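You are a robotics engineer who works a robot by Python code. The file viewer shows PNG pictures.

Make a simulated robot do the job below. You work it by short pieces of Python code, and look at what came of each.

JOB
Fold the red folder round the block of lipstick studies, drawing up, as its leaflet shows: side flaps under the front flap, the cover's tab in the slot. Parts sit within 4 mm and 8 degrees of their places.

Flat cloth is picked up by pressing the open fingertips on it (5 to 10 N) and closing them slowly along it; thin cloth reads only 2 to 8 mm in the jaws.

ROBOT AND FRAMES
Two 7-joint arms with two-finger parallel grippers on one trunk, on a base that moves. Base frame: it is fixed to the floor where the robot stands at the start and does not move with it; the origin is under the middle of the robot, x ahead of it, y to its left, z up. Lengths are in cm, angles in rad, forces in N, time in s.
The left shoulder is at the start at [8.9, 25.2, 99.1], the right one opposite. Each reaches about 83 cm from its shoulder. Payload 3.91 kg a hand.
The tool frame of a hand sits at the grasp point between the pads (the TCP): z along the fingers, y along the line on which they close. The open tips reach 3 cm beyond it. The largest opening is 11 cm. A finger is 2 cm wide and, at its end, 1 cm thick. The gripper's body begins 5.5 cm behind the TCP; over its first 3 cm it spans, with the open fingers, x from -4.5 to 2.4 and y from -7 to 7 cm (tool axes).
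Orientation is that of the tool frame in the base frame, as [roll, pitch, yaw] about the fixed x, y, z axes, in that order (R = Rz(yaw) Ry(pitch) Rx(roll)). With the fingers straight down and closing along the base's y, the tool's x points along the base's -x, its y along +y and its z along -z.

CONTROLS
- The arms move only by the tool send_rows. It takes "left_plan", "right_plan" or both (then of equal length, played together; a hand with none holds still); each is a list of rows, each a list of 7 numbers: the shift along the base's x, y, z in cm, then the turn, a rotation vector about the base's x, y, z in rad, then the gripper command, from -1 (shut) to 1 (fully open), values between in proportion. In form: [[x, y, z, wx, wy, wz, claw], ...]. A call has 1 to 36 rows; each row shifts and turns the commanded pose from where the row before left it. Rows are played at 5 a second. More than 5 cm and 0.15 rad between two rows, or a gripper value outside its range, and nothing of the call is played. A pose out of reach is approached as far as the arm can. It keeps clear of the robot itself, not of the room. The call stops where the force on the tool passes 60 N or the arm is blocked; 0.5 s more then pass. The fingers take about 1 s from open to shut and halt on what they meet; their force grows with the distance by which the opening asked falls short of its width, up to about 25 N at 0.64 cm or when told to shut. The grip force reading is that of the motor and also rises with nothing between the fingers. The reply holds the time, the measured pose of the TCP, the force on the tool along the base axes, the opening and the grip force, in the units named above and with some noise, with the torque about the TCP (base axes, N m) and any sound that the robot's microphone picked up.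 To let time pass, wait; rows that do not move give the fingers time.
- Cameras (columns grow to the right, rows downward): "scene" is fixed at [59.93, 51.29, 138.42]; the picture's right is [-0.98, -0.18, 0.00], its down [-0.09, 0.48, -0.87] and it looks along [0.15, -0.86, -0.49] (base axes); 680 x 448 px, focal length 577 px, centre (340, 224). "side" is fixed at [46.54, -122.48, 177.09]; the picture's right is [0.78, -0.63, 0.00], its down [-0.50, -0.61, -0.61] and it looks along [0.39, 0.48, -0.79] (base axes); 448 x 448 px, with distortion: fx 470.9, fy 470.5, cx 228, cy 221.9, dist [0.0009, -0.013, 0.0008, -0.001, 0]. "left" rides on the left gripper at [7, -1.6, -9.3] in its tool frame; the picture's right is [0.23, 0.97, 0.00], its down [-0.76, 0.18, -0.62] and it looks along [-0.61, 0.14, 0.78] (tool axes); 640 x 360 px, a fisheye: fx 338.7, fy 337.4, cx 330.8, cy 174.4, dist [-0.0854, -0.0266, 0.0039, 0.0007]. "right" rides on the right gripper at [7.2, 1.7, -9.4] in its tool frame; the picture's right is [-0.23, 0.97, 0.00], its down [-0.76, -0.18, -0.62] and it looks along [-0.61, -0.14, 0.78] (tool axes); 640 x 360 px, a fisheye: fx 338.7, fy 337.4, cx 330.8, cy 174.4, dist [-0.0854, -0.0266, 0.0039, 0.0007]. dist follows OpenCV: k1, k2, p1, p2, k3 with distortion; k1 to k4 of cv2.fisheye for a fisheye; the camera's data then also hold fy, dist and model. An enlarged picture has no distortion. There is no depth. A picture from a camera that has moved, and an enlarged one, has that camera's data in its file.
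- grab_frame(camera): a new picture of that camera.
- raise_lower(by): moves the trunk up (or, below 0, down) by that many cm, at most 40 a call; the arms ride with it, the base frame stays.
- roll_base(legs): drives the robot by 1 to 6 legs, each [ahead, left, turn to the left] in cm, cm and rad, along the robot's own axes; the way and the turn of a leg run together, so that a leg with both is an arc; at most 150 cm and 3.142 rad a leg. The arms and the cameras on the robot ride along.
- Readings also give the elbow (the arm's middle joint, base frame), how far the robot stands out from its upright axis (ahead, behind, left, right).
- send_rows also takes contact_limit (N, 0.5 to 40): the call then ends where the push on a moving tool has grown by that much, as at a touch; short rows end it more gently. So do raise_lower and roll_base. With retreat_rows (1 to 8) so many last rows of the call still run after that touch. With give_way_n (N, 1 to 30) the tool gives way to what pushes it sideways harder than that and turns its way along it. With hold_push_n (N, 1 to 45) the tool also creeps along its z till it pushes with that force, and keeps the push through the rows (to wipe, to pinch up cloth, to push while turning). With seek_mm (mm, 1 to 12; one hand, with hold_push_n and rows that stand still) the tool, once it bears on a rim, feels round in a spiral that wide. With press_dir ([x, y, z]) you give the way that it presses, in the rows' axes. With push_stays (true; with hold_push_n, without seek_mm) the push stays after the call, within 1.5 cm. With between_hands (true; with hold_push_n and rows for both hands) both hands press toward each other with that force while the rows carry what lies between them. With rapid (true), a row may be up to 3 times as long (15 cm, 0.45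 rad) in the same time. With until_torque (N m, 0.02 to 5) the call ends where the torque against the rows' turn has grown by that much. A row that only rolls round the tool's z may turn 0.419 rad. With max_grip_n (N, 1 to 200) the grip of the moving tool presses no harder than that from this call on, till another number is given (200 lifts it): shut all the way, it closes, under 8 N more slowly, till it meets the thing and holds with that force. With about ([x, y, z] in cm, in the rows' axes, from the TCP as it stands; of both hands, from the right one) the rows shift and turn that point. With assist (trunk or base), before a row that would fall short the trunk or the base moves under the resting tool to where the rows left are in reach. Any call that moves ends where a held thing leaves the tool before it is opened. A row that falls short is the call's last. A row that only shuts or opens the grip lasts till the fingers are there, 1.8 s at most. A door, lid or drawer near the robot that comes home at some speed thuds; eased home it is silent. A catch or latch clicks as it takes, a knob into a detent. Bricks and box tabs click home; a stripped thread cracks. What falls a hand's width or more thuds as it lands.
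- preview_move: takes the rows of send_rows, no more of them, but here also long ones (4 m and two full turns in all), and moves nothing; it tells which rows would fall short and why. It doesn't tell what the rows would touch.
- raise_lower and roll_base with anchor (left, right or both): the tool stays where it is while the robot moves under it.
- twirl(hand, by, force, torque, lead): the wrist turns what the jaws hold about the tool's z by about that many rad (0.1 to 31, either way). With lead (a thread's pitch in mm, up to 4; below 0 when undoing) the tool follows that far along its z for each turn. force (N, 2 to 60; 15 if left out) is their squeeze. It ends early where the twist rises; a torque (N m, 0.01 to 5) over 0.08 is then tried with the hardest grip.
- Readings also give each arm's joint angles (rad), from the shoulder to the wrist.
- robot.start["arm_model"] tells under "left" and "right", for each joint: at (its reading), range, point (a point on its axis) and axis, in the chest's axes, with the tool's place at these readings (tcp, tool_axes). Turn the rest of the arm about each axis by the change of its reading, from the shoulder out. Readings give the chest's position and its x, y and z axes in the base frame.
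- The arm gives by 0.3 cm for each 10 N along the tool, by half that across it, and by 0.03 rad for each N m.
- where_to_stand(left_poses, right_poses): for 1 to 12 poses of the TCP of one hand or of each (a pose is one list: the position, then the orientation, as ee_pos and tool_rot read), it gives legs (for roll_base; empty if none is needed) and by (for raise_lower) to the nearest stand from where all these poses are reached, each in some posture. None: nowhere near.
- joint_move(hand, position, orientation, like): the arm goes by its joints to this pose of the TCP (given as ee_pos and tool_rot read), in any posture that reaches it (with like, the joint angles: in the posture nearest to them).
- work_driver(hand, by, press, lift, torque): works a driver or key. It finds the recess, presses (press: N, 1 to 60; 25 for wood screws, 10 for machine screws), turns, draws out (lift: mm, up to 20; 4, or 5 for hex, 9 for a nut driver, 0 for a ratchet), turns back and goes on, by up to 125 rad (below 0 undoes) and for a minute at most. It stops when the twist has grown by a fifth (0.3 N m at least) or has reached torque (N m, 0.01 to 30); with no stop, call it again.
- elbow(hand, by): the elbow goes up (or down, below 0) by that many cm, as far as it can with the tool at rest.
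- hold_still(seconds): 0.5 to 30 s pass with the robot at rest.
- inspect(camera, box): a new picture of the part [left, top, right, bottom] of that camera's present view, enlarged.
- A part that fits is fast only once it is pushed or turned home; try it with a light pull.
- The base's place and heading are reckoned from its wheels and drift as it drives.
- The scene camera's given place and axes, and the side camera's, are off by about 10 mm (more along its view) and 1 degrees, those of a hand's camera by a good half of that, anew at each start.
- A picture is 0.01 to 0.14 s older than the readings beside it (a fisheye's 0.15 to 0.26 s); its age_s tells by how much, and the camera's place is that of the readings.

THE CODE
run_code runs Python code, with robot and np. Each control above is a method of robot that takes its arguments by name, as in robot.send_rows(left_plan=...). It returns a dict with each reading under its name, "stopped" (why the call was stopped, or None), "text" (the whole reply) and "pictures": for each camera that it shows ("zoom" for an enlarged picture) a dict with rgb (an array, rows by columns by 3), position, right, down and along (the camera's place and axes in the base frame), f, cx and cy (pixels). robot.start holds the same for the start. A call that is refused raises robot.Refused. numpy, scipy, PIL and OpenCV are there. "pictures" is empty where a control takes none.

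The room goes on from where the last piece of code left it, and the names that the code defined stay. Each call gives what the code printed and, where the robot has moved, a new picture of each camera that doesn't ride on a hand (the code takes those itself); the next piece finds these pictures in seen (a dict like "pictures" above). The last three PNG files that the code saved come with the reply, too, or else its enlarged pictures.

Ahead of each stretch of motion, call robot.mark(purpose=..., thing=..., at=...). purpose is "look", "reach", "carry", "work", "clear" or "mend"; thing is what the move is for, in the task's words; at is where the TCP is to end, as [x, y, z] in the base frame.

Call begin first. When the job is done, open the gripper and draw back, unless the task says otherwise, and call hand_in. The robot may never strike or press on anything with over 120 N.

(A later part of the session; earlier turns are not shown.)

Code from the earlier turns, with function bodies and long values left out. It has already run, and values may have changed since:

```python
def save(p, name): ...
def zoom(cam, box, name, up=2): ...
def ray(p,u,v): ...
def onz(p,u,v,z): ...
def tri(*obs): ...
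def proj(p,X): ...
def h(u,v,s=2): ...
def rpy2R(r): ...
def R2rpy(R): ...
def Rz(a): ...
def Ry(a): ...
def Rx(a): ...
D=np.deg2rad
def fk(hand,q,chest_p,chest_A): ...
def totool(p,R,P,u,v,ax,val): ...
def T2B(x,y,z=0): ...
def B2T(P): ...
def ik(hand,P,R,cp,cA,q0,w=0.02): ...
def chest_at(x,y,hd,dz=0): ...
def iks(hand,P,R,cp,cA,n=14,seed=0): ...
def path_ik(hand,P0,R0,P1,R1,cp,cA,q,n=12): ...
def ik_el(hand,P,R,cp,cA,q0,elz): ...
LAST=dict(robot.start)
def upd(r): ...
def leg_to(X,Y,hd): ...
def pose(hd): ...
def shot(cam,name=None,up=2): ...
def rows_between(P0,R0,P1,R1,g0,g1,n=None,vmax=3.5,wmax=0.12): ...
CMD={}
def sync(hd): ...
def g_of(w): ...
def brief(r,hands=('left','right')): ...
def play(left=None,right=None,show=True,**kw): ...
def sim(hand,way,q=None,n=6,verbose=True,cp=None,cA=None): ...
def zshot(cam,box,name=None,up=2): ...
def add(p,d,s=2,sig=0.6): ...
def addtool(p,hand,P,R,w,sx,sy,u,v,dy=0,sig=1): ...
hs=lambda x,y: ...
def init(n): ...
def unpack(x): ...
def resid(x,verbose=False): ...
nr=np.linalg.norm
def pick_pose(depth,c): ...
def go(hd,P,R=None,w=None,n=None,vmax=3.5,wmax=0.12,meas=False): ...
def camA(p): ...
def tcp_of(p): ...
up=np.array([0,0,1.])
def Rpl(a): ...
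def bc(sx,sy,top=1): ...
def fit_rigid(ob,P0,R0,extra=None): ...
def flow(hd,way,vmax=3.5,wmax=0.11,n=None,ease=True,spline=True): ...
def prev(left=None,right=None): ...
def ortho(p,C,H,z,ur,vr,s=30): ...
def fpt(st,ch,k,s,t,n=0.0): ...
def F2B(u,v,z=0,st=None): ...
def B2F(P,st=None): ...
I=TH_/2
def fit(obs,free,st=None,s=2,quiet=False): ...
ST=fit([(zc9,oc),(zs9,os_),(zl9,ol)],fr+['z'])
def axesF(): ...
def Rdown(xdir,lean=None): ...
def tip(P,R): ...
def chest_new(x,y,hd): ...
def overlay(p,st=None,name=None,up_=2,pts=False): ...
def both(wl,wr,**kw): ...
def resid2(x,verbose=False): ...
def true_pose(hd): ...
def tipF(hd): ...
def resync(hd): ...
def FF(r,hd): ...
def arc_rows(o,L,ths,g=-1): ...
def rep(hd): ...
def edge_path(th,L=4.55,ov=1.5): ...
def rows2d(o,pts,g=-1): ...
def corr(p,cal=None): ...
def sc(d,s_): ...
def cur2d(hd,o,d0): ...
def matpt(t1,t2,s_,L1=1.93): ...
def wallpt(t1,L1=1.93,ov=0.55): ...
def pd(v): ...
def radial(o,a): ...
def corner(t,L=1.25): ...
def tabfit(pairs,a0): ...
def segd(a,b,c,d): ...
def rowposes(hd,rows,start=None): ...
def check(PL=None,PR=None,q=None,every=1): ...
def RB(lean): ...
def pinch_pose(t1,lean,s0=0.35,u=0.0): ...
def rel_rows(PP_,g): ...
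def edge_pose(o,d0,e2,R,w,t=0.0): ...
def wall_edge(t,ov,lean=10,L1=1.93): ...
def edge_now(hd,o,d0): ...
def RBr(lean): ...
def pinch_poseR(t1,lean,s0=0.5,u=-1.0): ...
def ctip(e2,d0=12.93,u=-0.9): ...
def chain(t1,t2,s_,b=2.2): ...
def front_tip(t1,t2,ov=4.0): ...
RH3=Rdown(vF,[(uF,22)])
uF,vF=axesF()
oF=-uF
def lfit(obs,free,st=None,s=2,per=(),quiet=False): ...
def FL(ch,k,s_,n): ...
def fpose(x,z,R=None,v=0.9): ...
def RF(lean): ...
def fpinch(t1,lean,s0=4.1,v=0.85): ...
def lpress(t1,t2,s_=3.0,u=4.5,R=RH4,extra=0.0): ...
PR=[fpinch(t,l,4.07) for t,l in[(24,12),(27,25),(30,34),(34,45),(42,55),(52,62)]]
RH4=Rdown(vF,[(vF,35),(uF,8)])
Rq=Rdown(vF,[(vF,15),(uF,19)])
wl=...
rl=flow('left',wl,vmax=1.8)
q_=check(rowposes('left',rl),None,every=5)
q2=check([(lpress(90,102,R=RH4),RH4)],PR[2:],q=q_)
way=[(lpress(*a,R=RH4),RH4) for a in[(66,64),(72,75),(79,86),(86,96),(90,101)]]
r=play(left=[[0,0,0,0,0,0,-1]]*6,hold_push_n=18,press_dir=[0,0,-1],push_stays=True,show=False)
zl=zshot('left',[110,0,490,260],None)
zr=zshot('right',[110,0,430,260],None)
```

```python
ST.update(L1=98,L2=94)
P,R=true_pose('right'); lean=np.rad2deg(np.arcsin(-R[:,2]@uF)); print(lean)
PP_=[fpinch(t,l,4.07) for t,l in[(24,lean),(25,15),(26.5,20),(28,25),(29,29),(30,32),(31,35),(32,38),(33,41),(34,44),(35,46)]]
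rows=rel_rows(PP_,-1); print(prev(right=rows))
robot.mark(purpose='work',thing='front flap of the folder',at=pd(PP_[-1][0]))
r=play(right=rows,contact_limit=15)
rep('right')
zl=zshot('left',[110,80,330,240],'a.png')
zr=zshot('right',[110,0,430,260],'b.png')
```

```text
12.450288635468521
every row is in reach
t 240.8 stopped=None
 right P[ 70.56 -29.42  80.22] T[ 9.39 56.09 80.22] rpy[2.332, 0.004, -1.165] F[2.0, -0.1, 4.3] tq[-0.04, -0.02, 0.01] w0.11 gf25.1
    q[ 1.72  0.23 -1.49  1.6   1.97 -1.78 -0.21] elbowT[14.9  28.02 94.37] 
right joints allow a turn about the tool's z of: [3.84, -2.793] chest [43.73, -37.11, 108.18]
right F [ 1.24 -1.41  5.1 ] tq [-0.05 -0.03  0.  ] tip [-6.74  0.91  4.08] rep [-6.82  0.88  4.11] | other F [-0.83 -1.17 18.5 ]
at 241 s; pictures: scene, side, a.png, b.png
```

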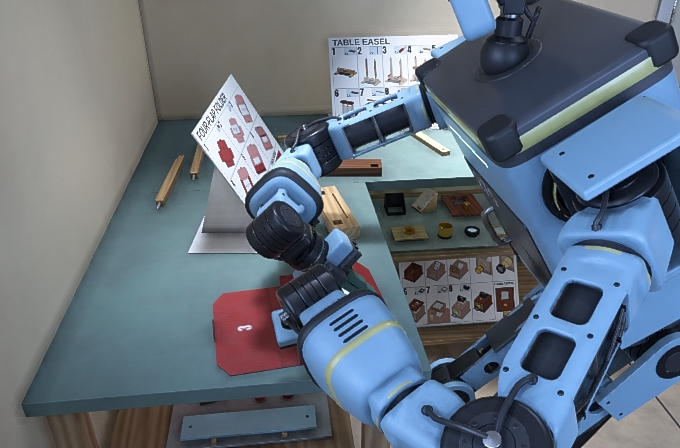

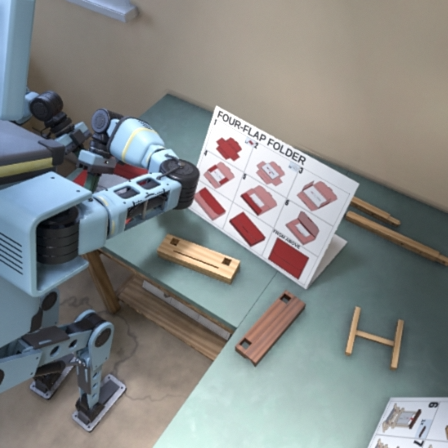

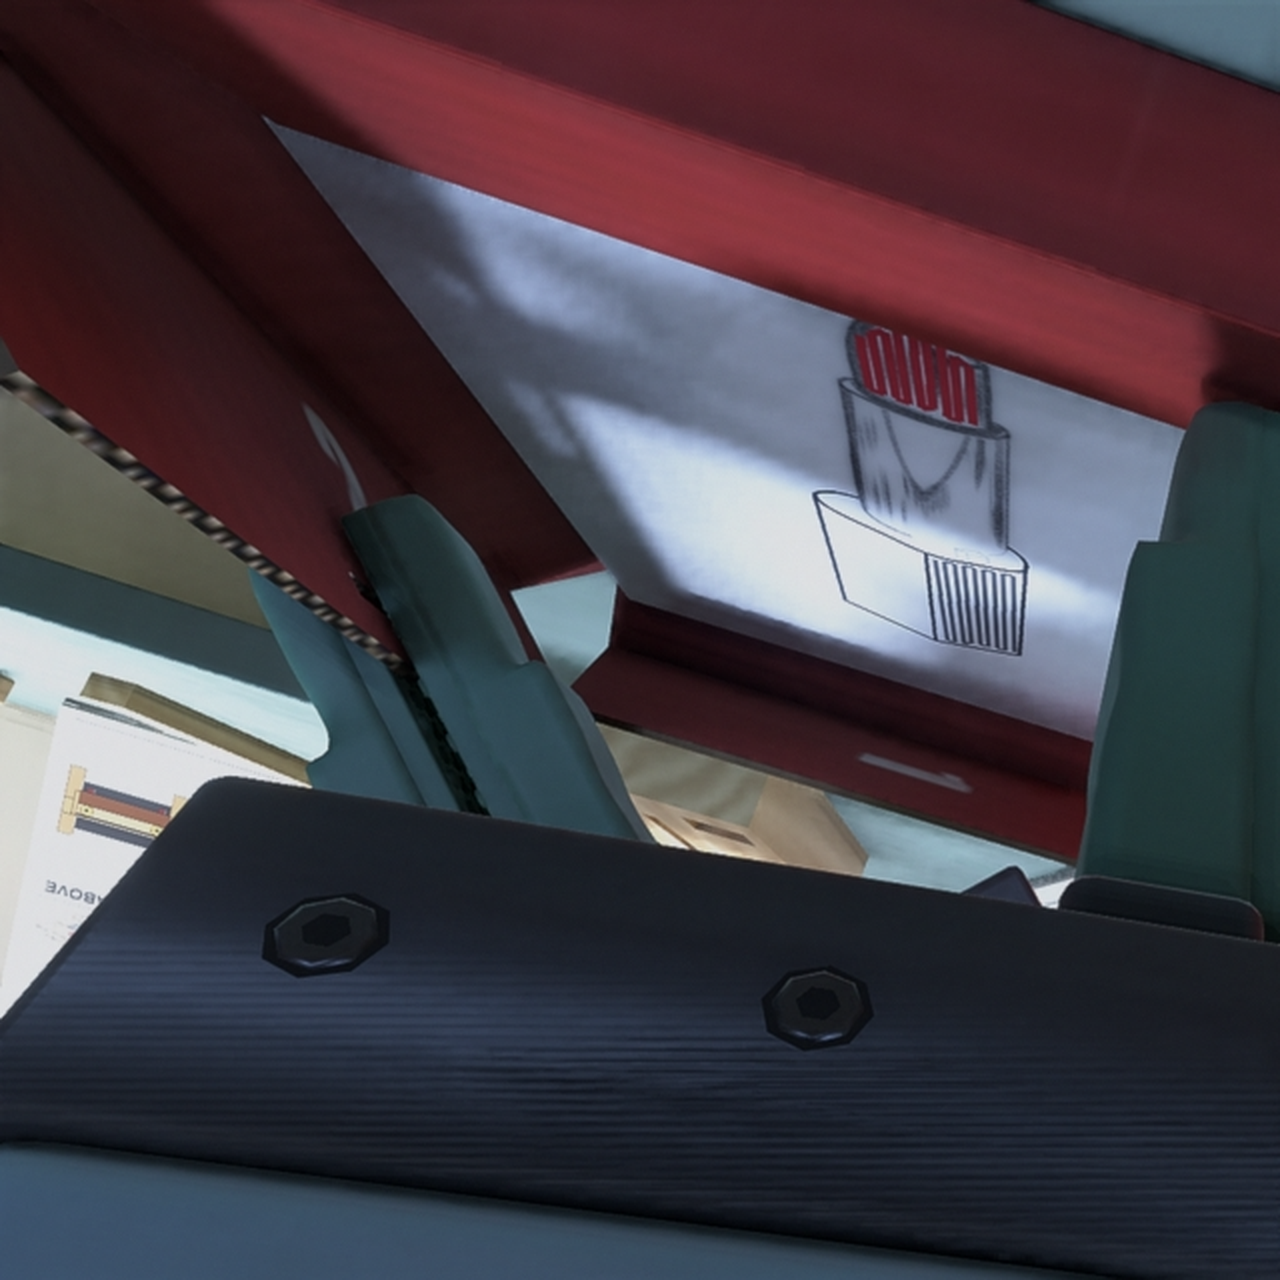

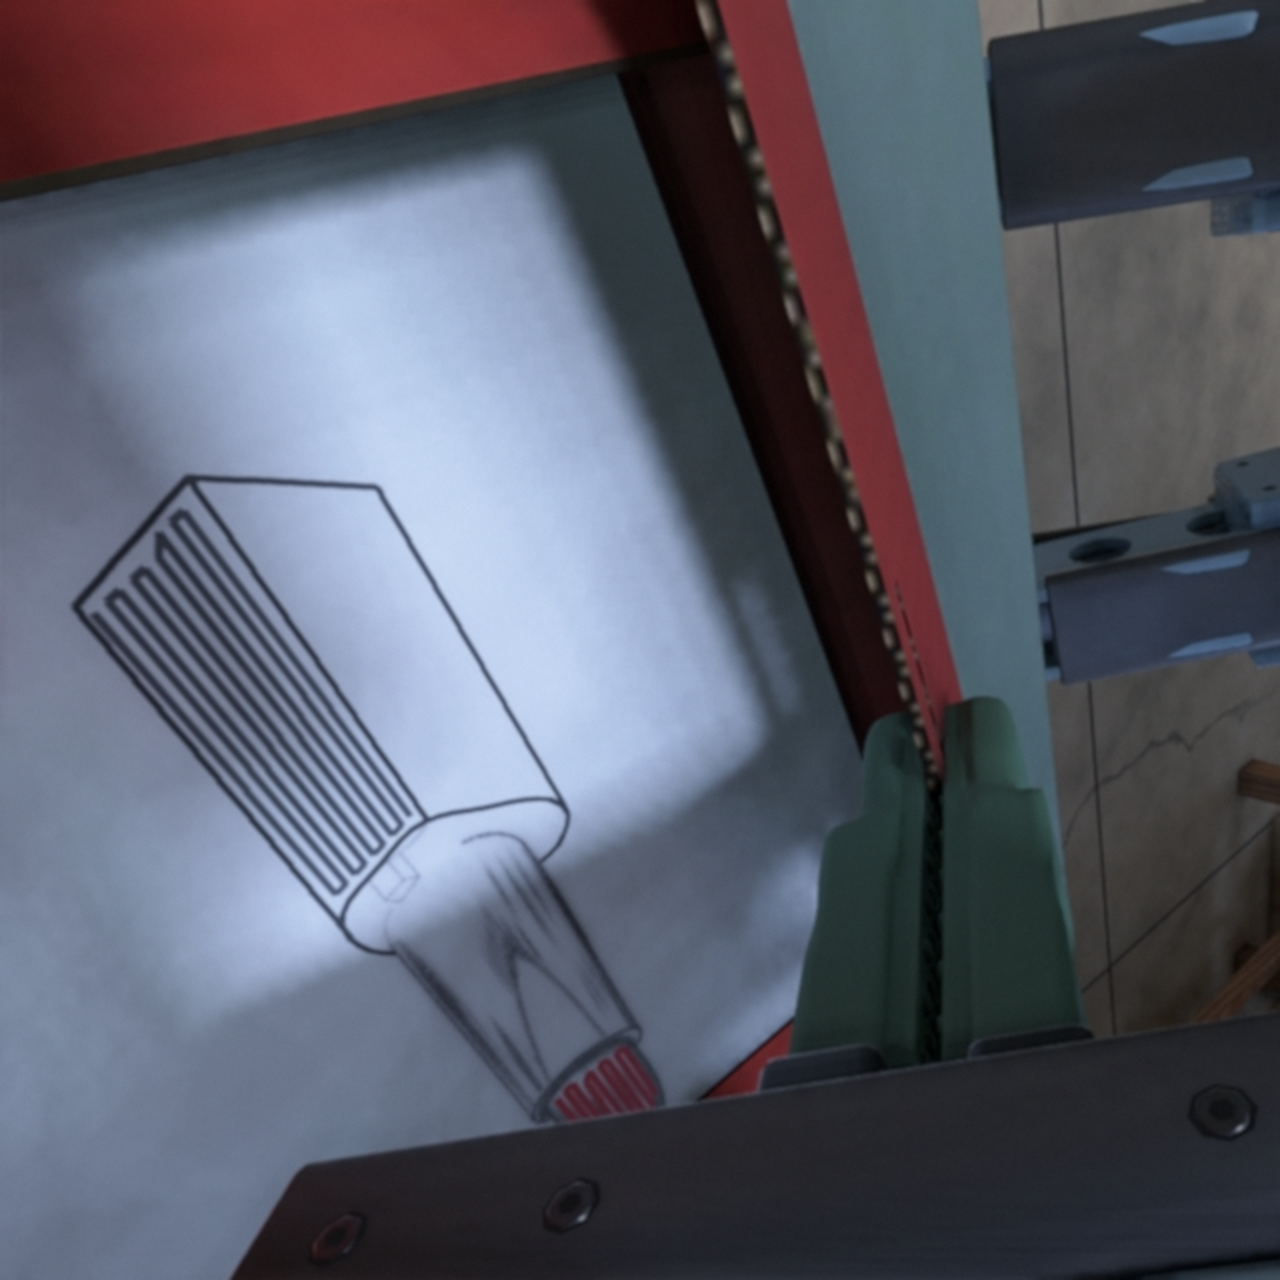

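```python
ST.update(F1=35,F2=101,R2=80)
e0=chain(35,101,4.07); print(e0, edge_now('right',oF,7.77))
e0=edge_now('right',oF,7.77)
def fedge(e2,lean,w,v=0.9): return (edge_pose(oF,7.77,e2,RF(lean),w,-v),RF(lean),w)
print(B2F(fedge(e0,46,0.11)[0]),B2F(pose('right')[0]))
r=play(right=[[0,0,0,0,0,0,g_of(1.0)]],show=False); print(FF(r,'right'))
resync('right')
way=[fedge(e0+np.array([0.12,0.12]),38,1.9),fedge(e0+np.array([0.05,-0.05]),22,3.0),fedge(e0+np.array([-0.05,-0.2]),8,3.8),fedge(e0+np.array([-0.2,-0.35]),0,4.2)]
rows=flow('right',way,vmax=1.0,wmax=0.085); print(len(rows),prev(right=rows))
r=play(right=rows,contact_limit=14)
rep('right'); print(edge_now('right',oF,7.77))
zl=zshot('left',[40,0,330,240],'a.png')
zr=zshot('right',[170,0,490,260],'b.png')
```

```text
[-1.06  4.16] [-0.95  4.13]
[-4.62  0.9   6.18] [-4.65  0.87  6.18]
[-0.97  1.29  2.9 ]
12 every row is in reach
t 245.8 stopped=None
 right P[ 70.5  -29.36  80.53] T[ 9.35 56.16 80.53] rpy[3.135, 0.005, -1.166] F[-1.5, -0.3, 2.2] tq[0.02, 0.1, -0.03] w4.20 gf0.8
    q[ 1.87  0.29 -1.6   2.14  1.32 -1.61  0.2 ] elbowT[15.99 26.08 98.85] 
right joints allow a turn about the tool's z of: [2.967, -3.142] chest [43.72, -37.1, 108.18]
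right F [-1.04  0.12  1.6 ] tq [ 0.04  0.07 -0.04] tip [-4.84  0.87  3.38] rep [-4.71  0.96  3.49] | other F [-0.5  -1.42 16.5 ]
[-0.91  3.45]
at 246 s; pictures: scene, side, a.png, b.png
```

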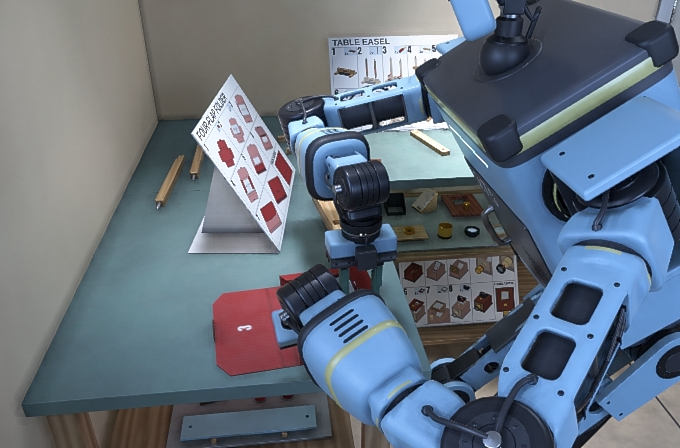

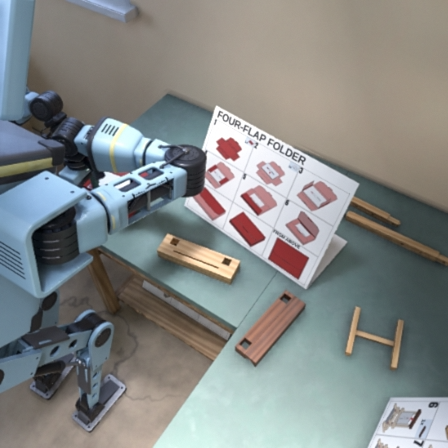

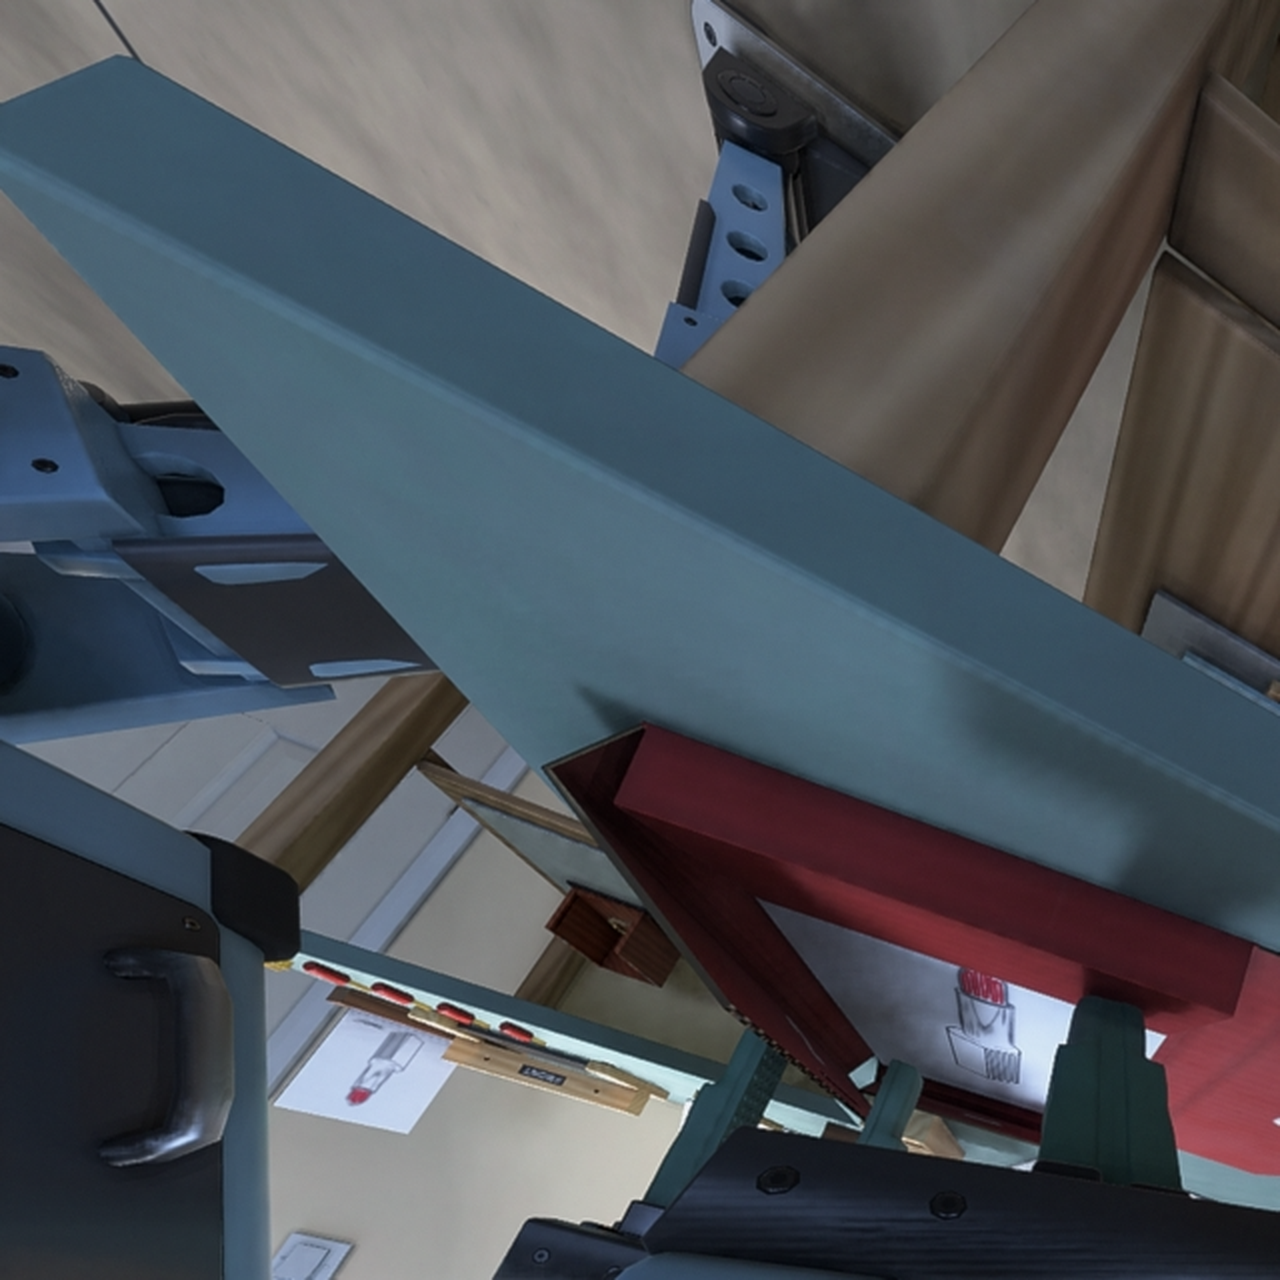

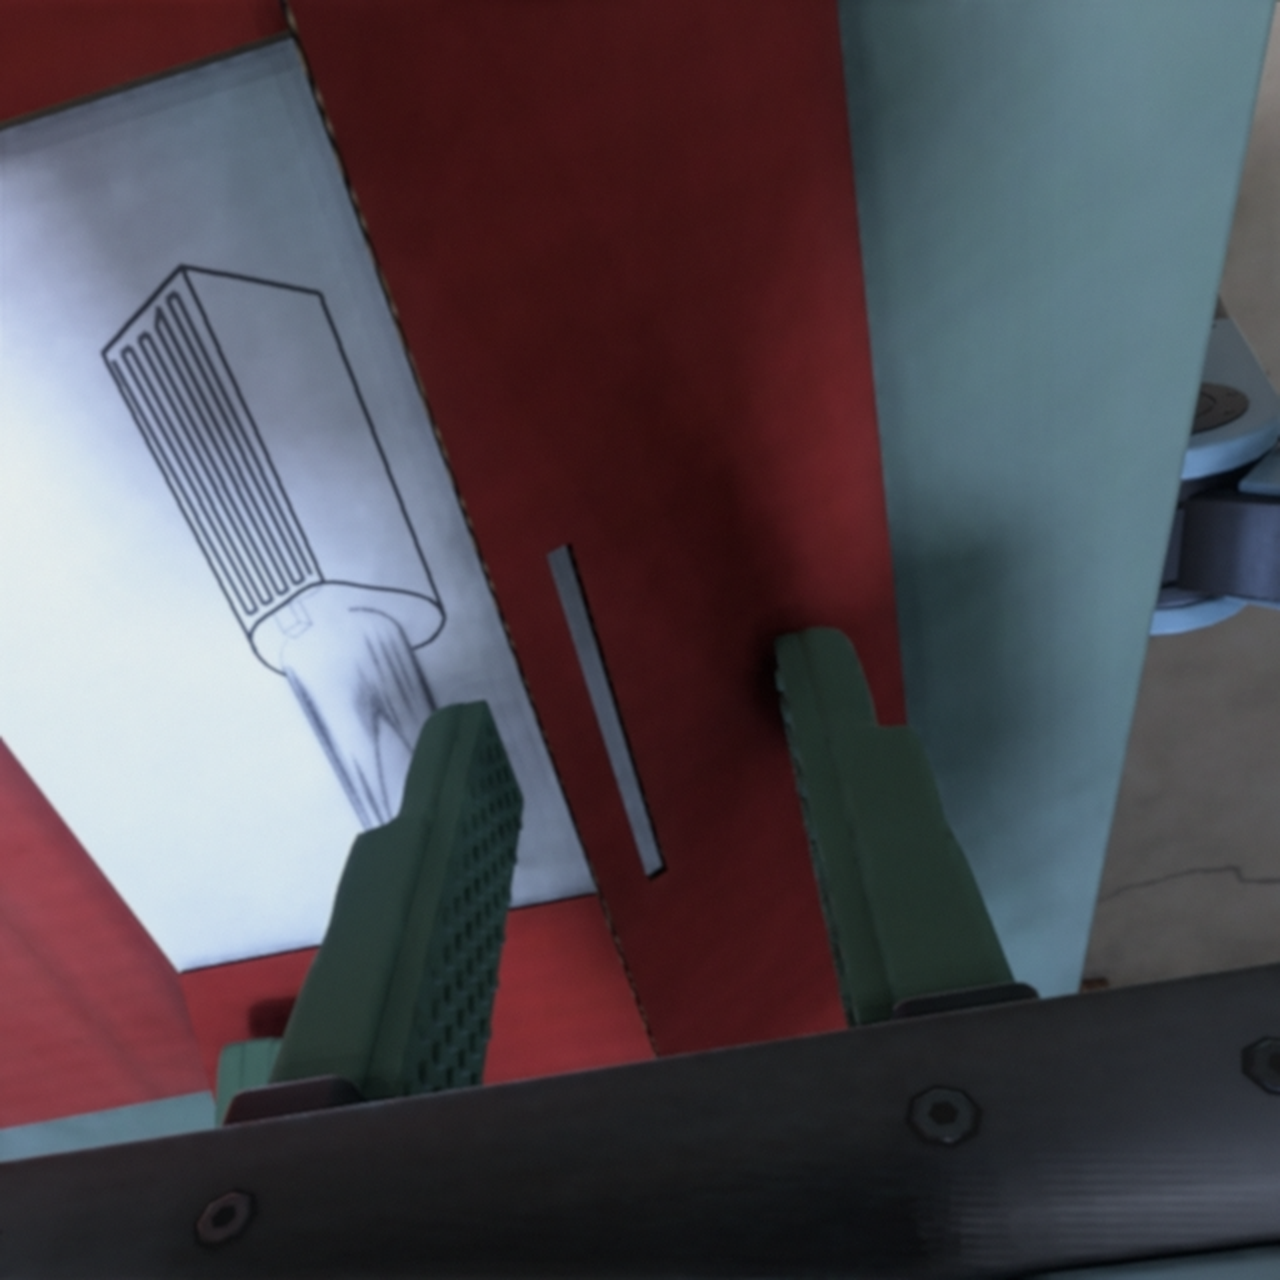

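```python
oL=(zl,{('F',1,0,11,-I):(640,724),('F',2,0,11,-I):(543,768),('F',2,6.33,9.97,-I):(724,1007),('L',1,0,-7.62,-I):(648,727),('L',2,0,-7.6,-I):(614,803),('L',1,0,7.62,-I):(1253,946),('L',2,0,7.6,-I):(1232,1015)},[])
oRr=(zr,{('F',2,5.55,-2.62,-I):(547,553),('F',2,5.19,-2.62,-I):(571,544),('F',2,5.19,2.62,-I):(667,871),('F',2,5.55,2.62,-I):(648,881)},[(*FL('F',2,6.33,-I),[(290,0),(600,890)]),(*FL('F',2,0,-I),[(836,0),(907,720)]),(('K',0,1,-1,1),('K',0,1,1,1),[(0,740),(178,970)]),(*FL('R',2,4.55,-I),[(0,123),(288,31)])])
s0=dict(ST,F1=55,F2=90)
sL=lfit([oL],['x','y','z','h','F1','F2','L1'],s0)
s2=lfit([oL,oRr],['F1','F2','L1','R2'],s0,per=('x','y','z','h'))
c=edge_now('right',oF,7.77); h2=2.2*np.array([np.cos(D(s2['F1'])),np.sin(D(s2['F1']))]); print(c,'s',nr(c-h2),'ang',np.rad2deg(np.arctan2(*(c-h2)[::-1])))
```

```text
rms 0.54 max 1.1 {'x': '75.38±0.04', 'y': '-28.54±0.06', 'z': '74.02±0.03', 'h': '23.55±0.31', 'F1': '57.40±1.34', 'F2': '86.90±1.51', 'L1': '96.80±1.46'}
rms 0.63 max 1.6 {'F1': '57.29±1.08', 'F2': '86.86±1.25', 'L1': '96.83±1.41', 'R2': '80.60±0.94'}
[-0.91  3.45] s 2.6335804674971683 ang 142.66003452391877
at 246 s; pictures: none, as the robot has not moved
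```

```python
ST.update(F1=57,F2=87,L1=97,L2=95,R2=81)
c=edge_now('right',oF,7.77); s_=2.62; off=c-chain(57.3,86.9,s_); print(off)
resync('right'); P0=CMD['right'][0].copy()
way=[fedge(chain(a,b,s_)+np.array([0,dz]),l,4.2) for a,b,l,dz in[(64,87.5,-1,0),(72,88,-2,0),(81,88.5,-3,0.02),(89,89.5,-4,0.07)]]
robot.mark(purpose='work',thing='front flap of the folder',at=pd(way[-1][0]))
r=play(right=flow('right',way,vmax=0.45),contact_limit=9)
rep('right'); print(edge_now('right',oF,7.77))
zl=zshot('left',[60,60,300,240],'a.png')
zr=zshot('right',[170,0,490,260],'b.png')
```

```text
[-0.02 -0.01]
t 247.9 stopped=None
 right P[ 71.7  -28.73  79.72] T[10.68 56.42 79.72] rpy[-3.073, 0.001, -1.157] F[-0.5, -0.6, 3.6] tq[-0.06, 0.12, 0.01] w4.17 gf0.1
    q[ 1.87  0.28 -1.63  2.13  1.23 -1.6   0.19] elbowT[16.08 26.14 98.6 ] 
right joints allow a turn about the tool's z of: [2.967, -3.316] chest [43.72, -37.11, 108.18]
right F [-0.01  0.22  4.3 ] tq [ 0.03  0.1  -0.01] tip [-3.13  1.07  2.54] rep [-3.13  1.05  2.69] | other F [-0.57 -1.82 17.6 ]
[-2.56  2.47]
at 248 s; pictures: scene, side, a.png, b.png
```

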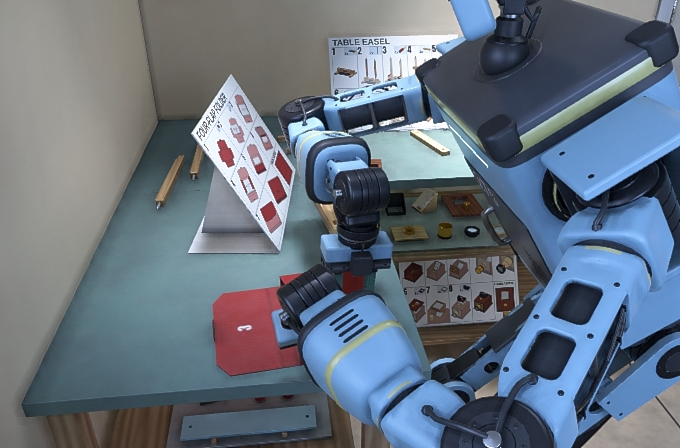

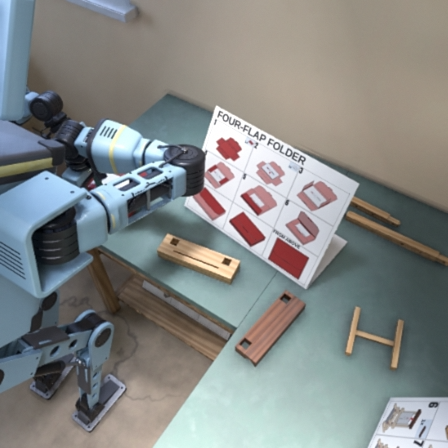

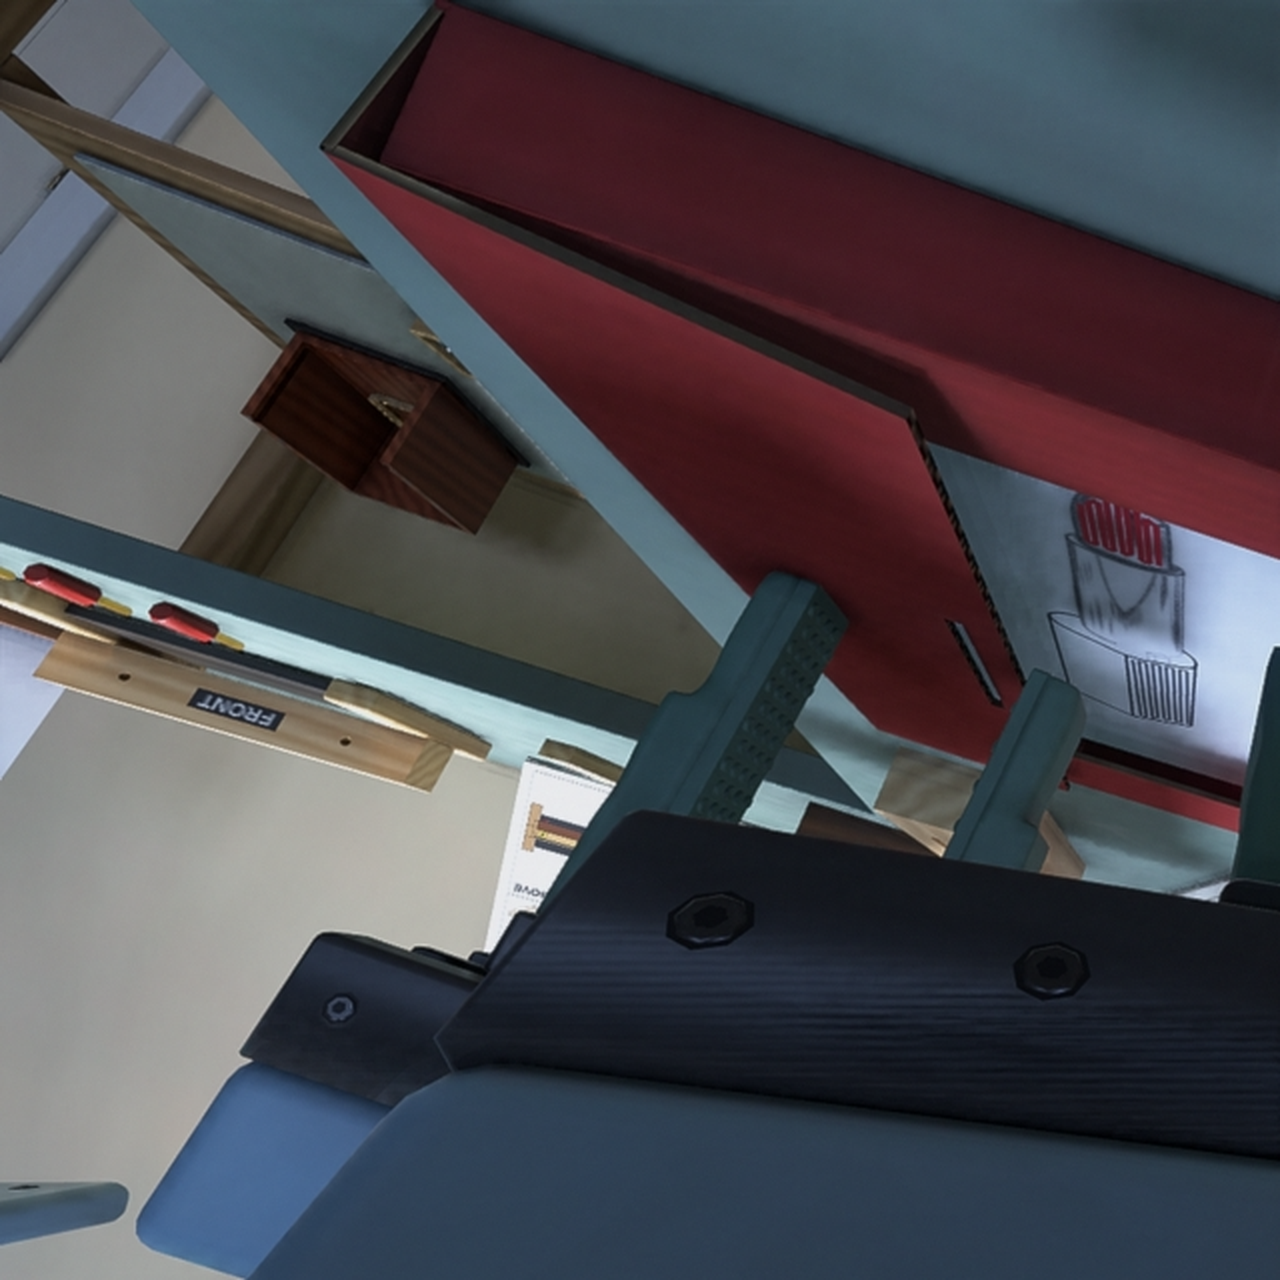

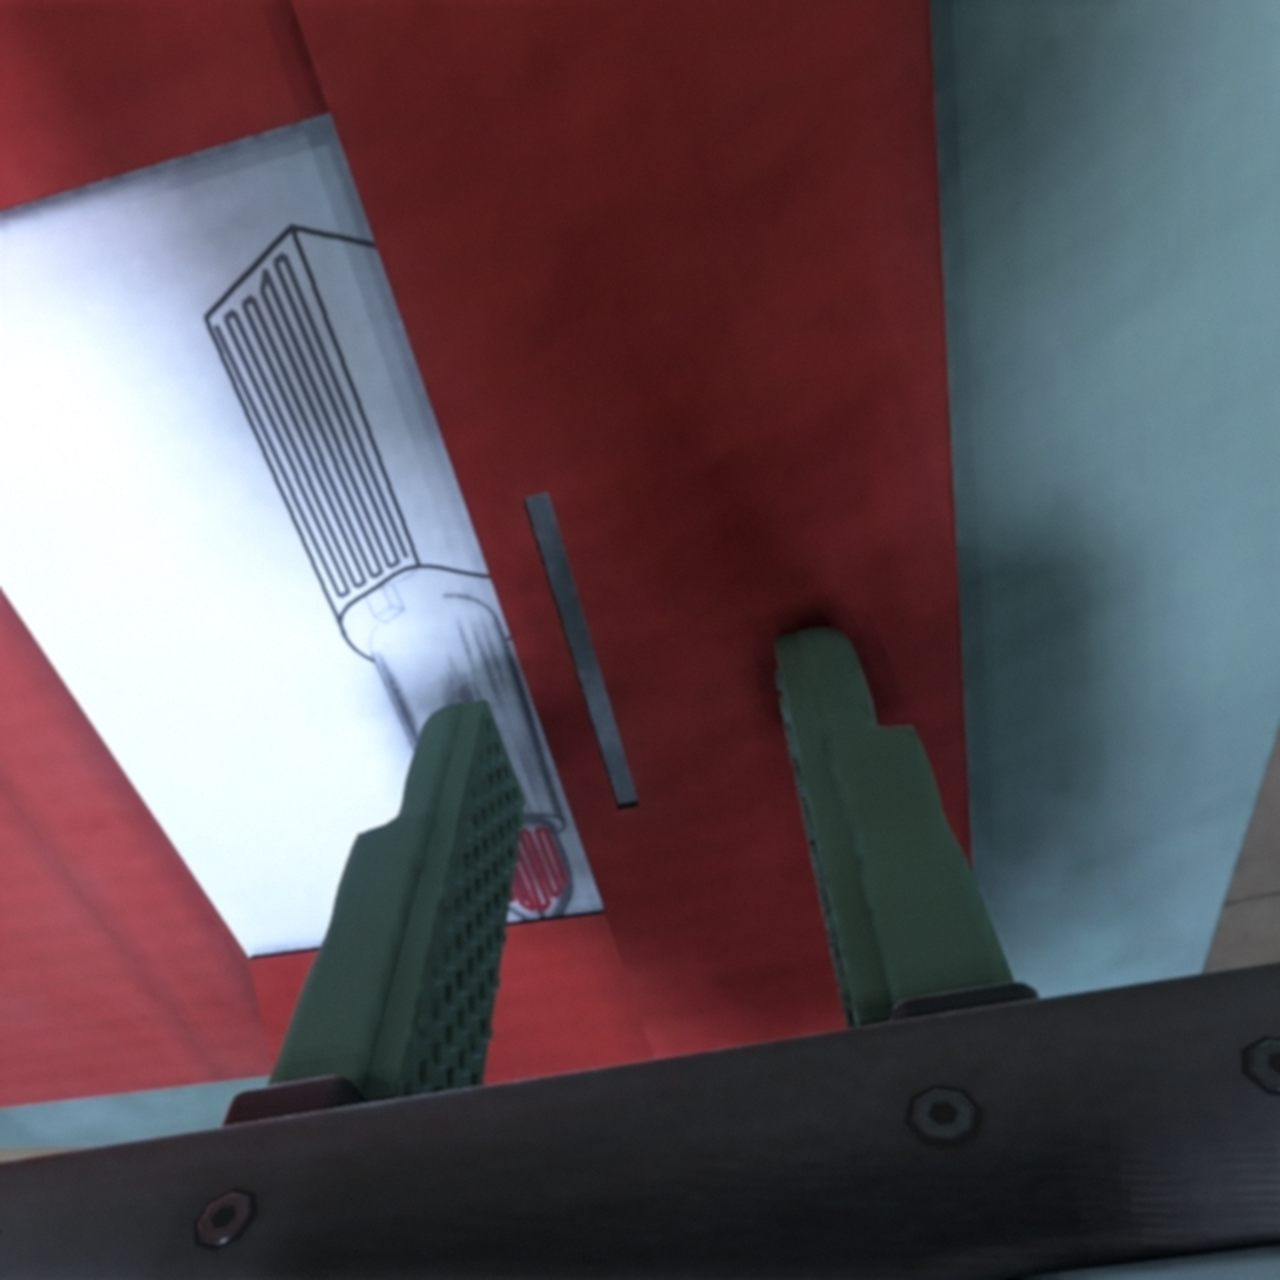

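```python
oL=(zl,{('F',1,0,11,-I):(433,2),('F',2,0,11,-I):(320,150),('F',2,6.33,9.97,-I):(909,418),('L',1,0,-7.62,-I):(447,5),('L',2,0,-7.6,-I):(382,163),('F',2,0,-11,-I):(877,728),('F',2,5.19,2.62,-I):(945,620),('F',2,5.55,-2.62,-I):(1003,706)},[(*FL('L',1,0,-I),[(1279,300)]),(*FL('L',2,0,-I),[(1279,470)])])
oRr=(zr,{('F',2,5.55,-2.62,-I):(525,498),('F',2,5.19,-2.62,-I):(548,492),('F',2,5.19,2.62,-I):(637,805),('F',2,5.55,2.62,-I):(619,809)},[(*FL('F',2,6.33,-I),[(330,113),(605,910)]),(*FL('F',2,0,-I),[(930,0),(970,860)]),(('K',0,1,-1,1),('K',0,1,1,1),[(0,587),(250,955)]),(*FL('R',2,4.55,-I),[(0,209),(328,112)])])
s0=dict(ST,F1=88,F2=88,R1=80,R2=95)
sL=lfit([oL],['x','y','z','h','F1','F2','L1'],s0)
s2=lfit([oL,oRr],['F1','F2','L1','R2'],s0,per=('x','y','z','h'))
print(B2F(fpt(s2,'R',2,4.55,0)))
zc=zshot('scene',[270,260,350,320],'a.png')
```

```text
rms 0.91 max 1.8 {'x': '75.35±0.03', 'y': '-28.52±0.06', 'z': '73.99±0.03', 'h': '23.51±0.15', 'F1': '87.05±0.66', 'F2': '90.46±0.76', 'L1': '98.49±0.82'}
rms 0.80 max 1.8 {'F1': '86.88±0.59', 'F2': '90.69±0.67', 'L1': '98.43±0.80', 'R2': '79.26±1.06'}
[ 0.   -7.08  3.51]
at 248 s; pictures: a.png
```

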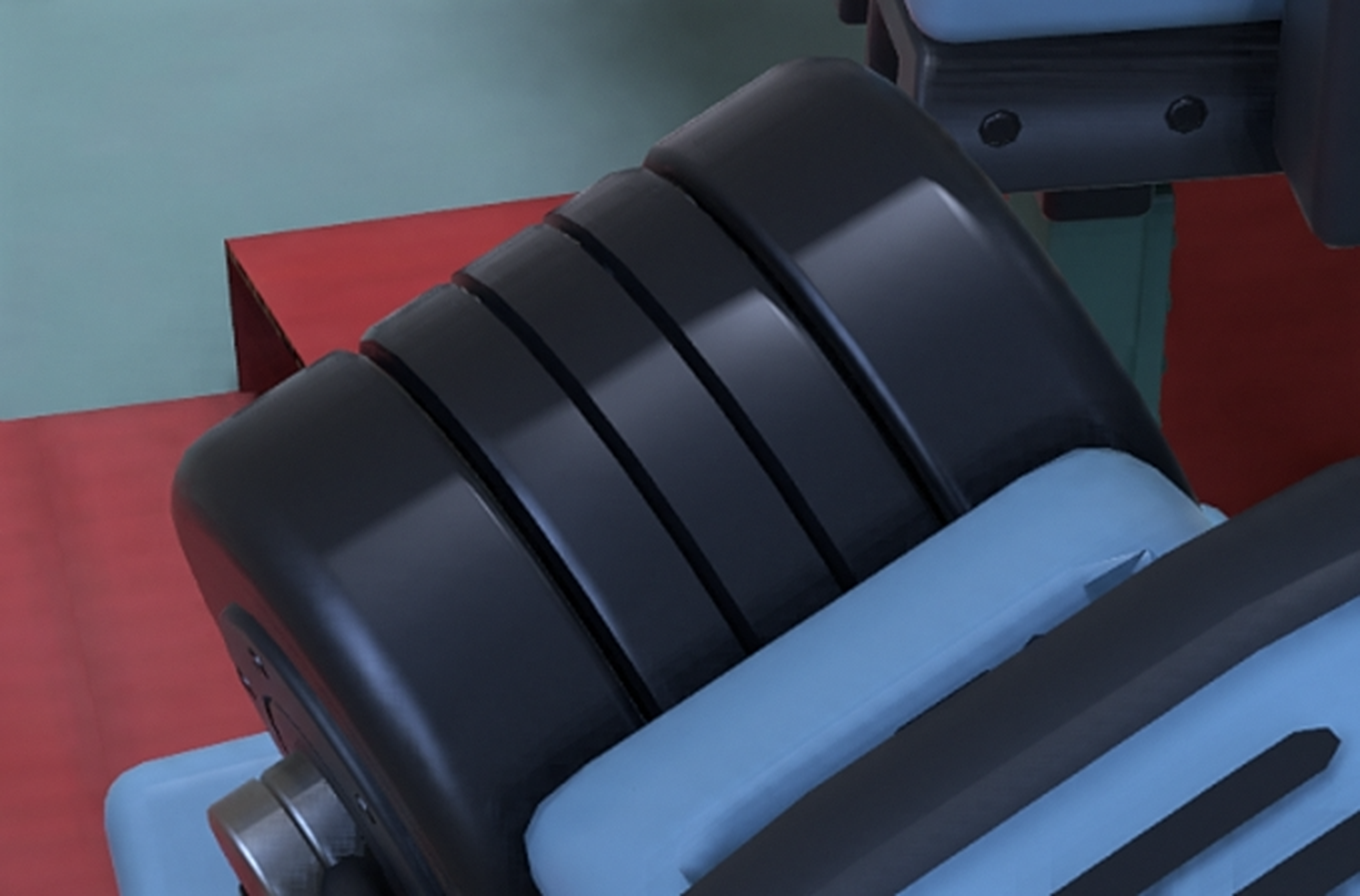

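```python
ST.update(F1=87,F2=90.6,L1=98,L2=94)
oC=(zc,{('R',1,0,7.62,0):(241,392),('R',2,0,7.6,-I):(225,241)},[(('R',2,0,7.6,-I),('R',2,4.55,6.85,-I),[(306,366)]),(*FL('R',2,0,-I),[(575,193)])])
s3=lfit([oC],['x','y','R1','R2'],dict(ST,R1=88,R2=90))
s4=lfit([oC,oRr],['R1','R2'],dict(ST,R1=88,R2=90),per=('x','y','z','h')); print(B2F(fpt(s4,'R',2,4.55,0)))
```

```text
rms 0.58 max 1.0 {'x': '75.14±0.03', 'y': '-28.44±0.04', 'R1': '69.52±4.32', 'R2': '106.90±4.70'}
rms 0.59 max 1.5 {'R1': '69.85±1.09', 'R2': '106.47±2.11'}
[-0.   -7.12  2.1 ]
at 248 s; pictures: none, as the robot has not moved
```

```python
ST.update(R1=70,R2=106.5)
e0=edge_now('right',oF,7.77); resync('right'); CMD['right'][0]=CMD['right'][0]-up*0.15
e1=e0+np.array([0.0,-0.2])
way=[fedge(e0+np.array([0,-0.2]),-6.5,3.9,1.0),fedge(e1,-8,2.0,1.0),fedge(e1,-8,0.0,1.0)]
rows=flow('right',way,n=9,ease=False); print(np.array(rows)[:,[0,1,2,6]])
robot.mark(purpose='work',thing='hold the front flap down',at=pd(way[-1][0]))
r=play(right=rows,show=False); print(FF(r,'right'),tipF('right'),LAST['right_gripper_width'])
r=play(right=[[0,0,0,0,0,0,-1]]*4,hold_push_n=8,press_dir=[0,0,-1],push_stays=True); print(FF(r,'right'),tipF('right'))
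zl=zshot('left',[60,60,300,240],'a.png')
zr=zshot('right',[170,0,490,260],'b.png')
```

```text
[[-0.02 -0.02  0.05 -0.25]
 [-0.05 -0.04  0.03 -0.27]
 [-0.08 -0.06  0.01 -0.28]
 [-0.12 -0.08  0.   -0.33]
 [-0.32 -0.14 -0.03 -0.46]
 [-0.42 -0.17 -0.04 -0.59]
 [-0.36 -0.15 -0.04 -0.72]
 [-0.35 -0.15 -0.05 -0.86]
 [-0.35 -0.15 -0.06 -1.  ]]
[ 1.32 -0.46  5.  ] [-5.15  0.78  2.7 ] 0.01
t 251.5 stopped=None
 right P[ 69.86 -29.76  79.37] T[ 8.62 55.97 79.37] rpy[-2.993, 0.003, -1.171] F[0.4, -0.7, 5.5] tq[0.01, 0.02, -0.04] w0.01 gf17.6
    q[ 1.86  0.27 -1.67  2.23  1.13 -1.64  0.32] elbowT[15.9  26.43 98.56] 
right joints allow a turn about the tool's z of: [2.793, -3.491] chest [43.72, -37.11, 108.18]
[ 0.09 -0.8   5.5 ] [-5.15  1.02  2.35]
at 252 s; pictures: scene, side, a.png, b.png
```

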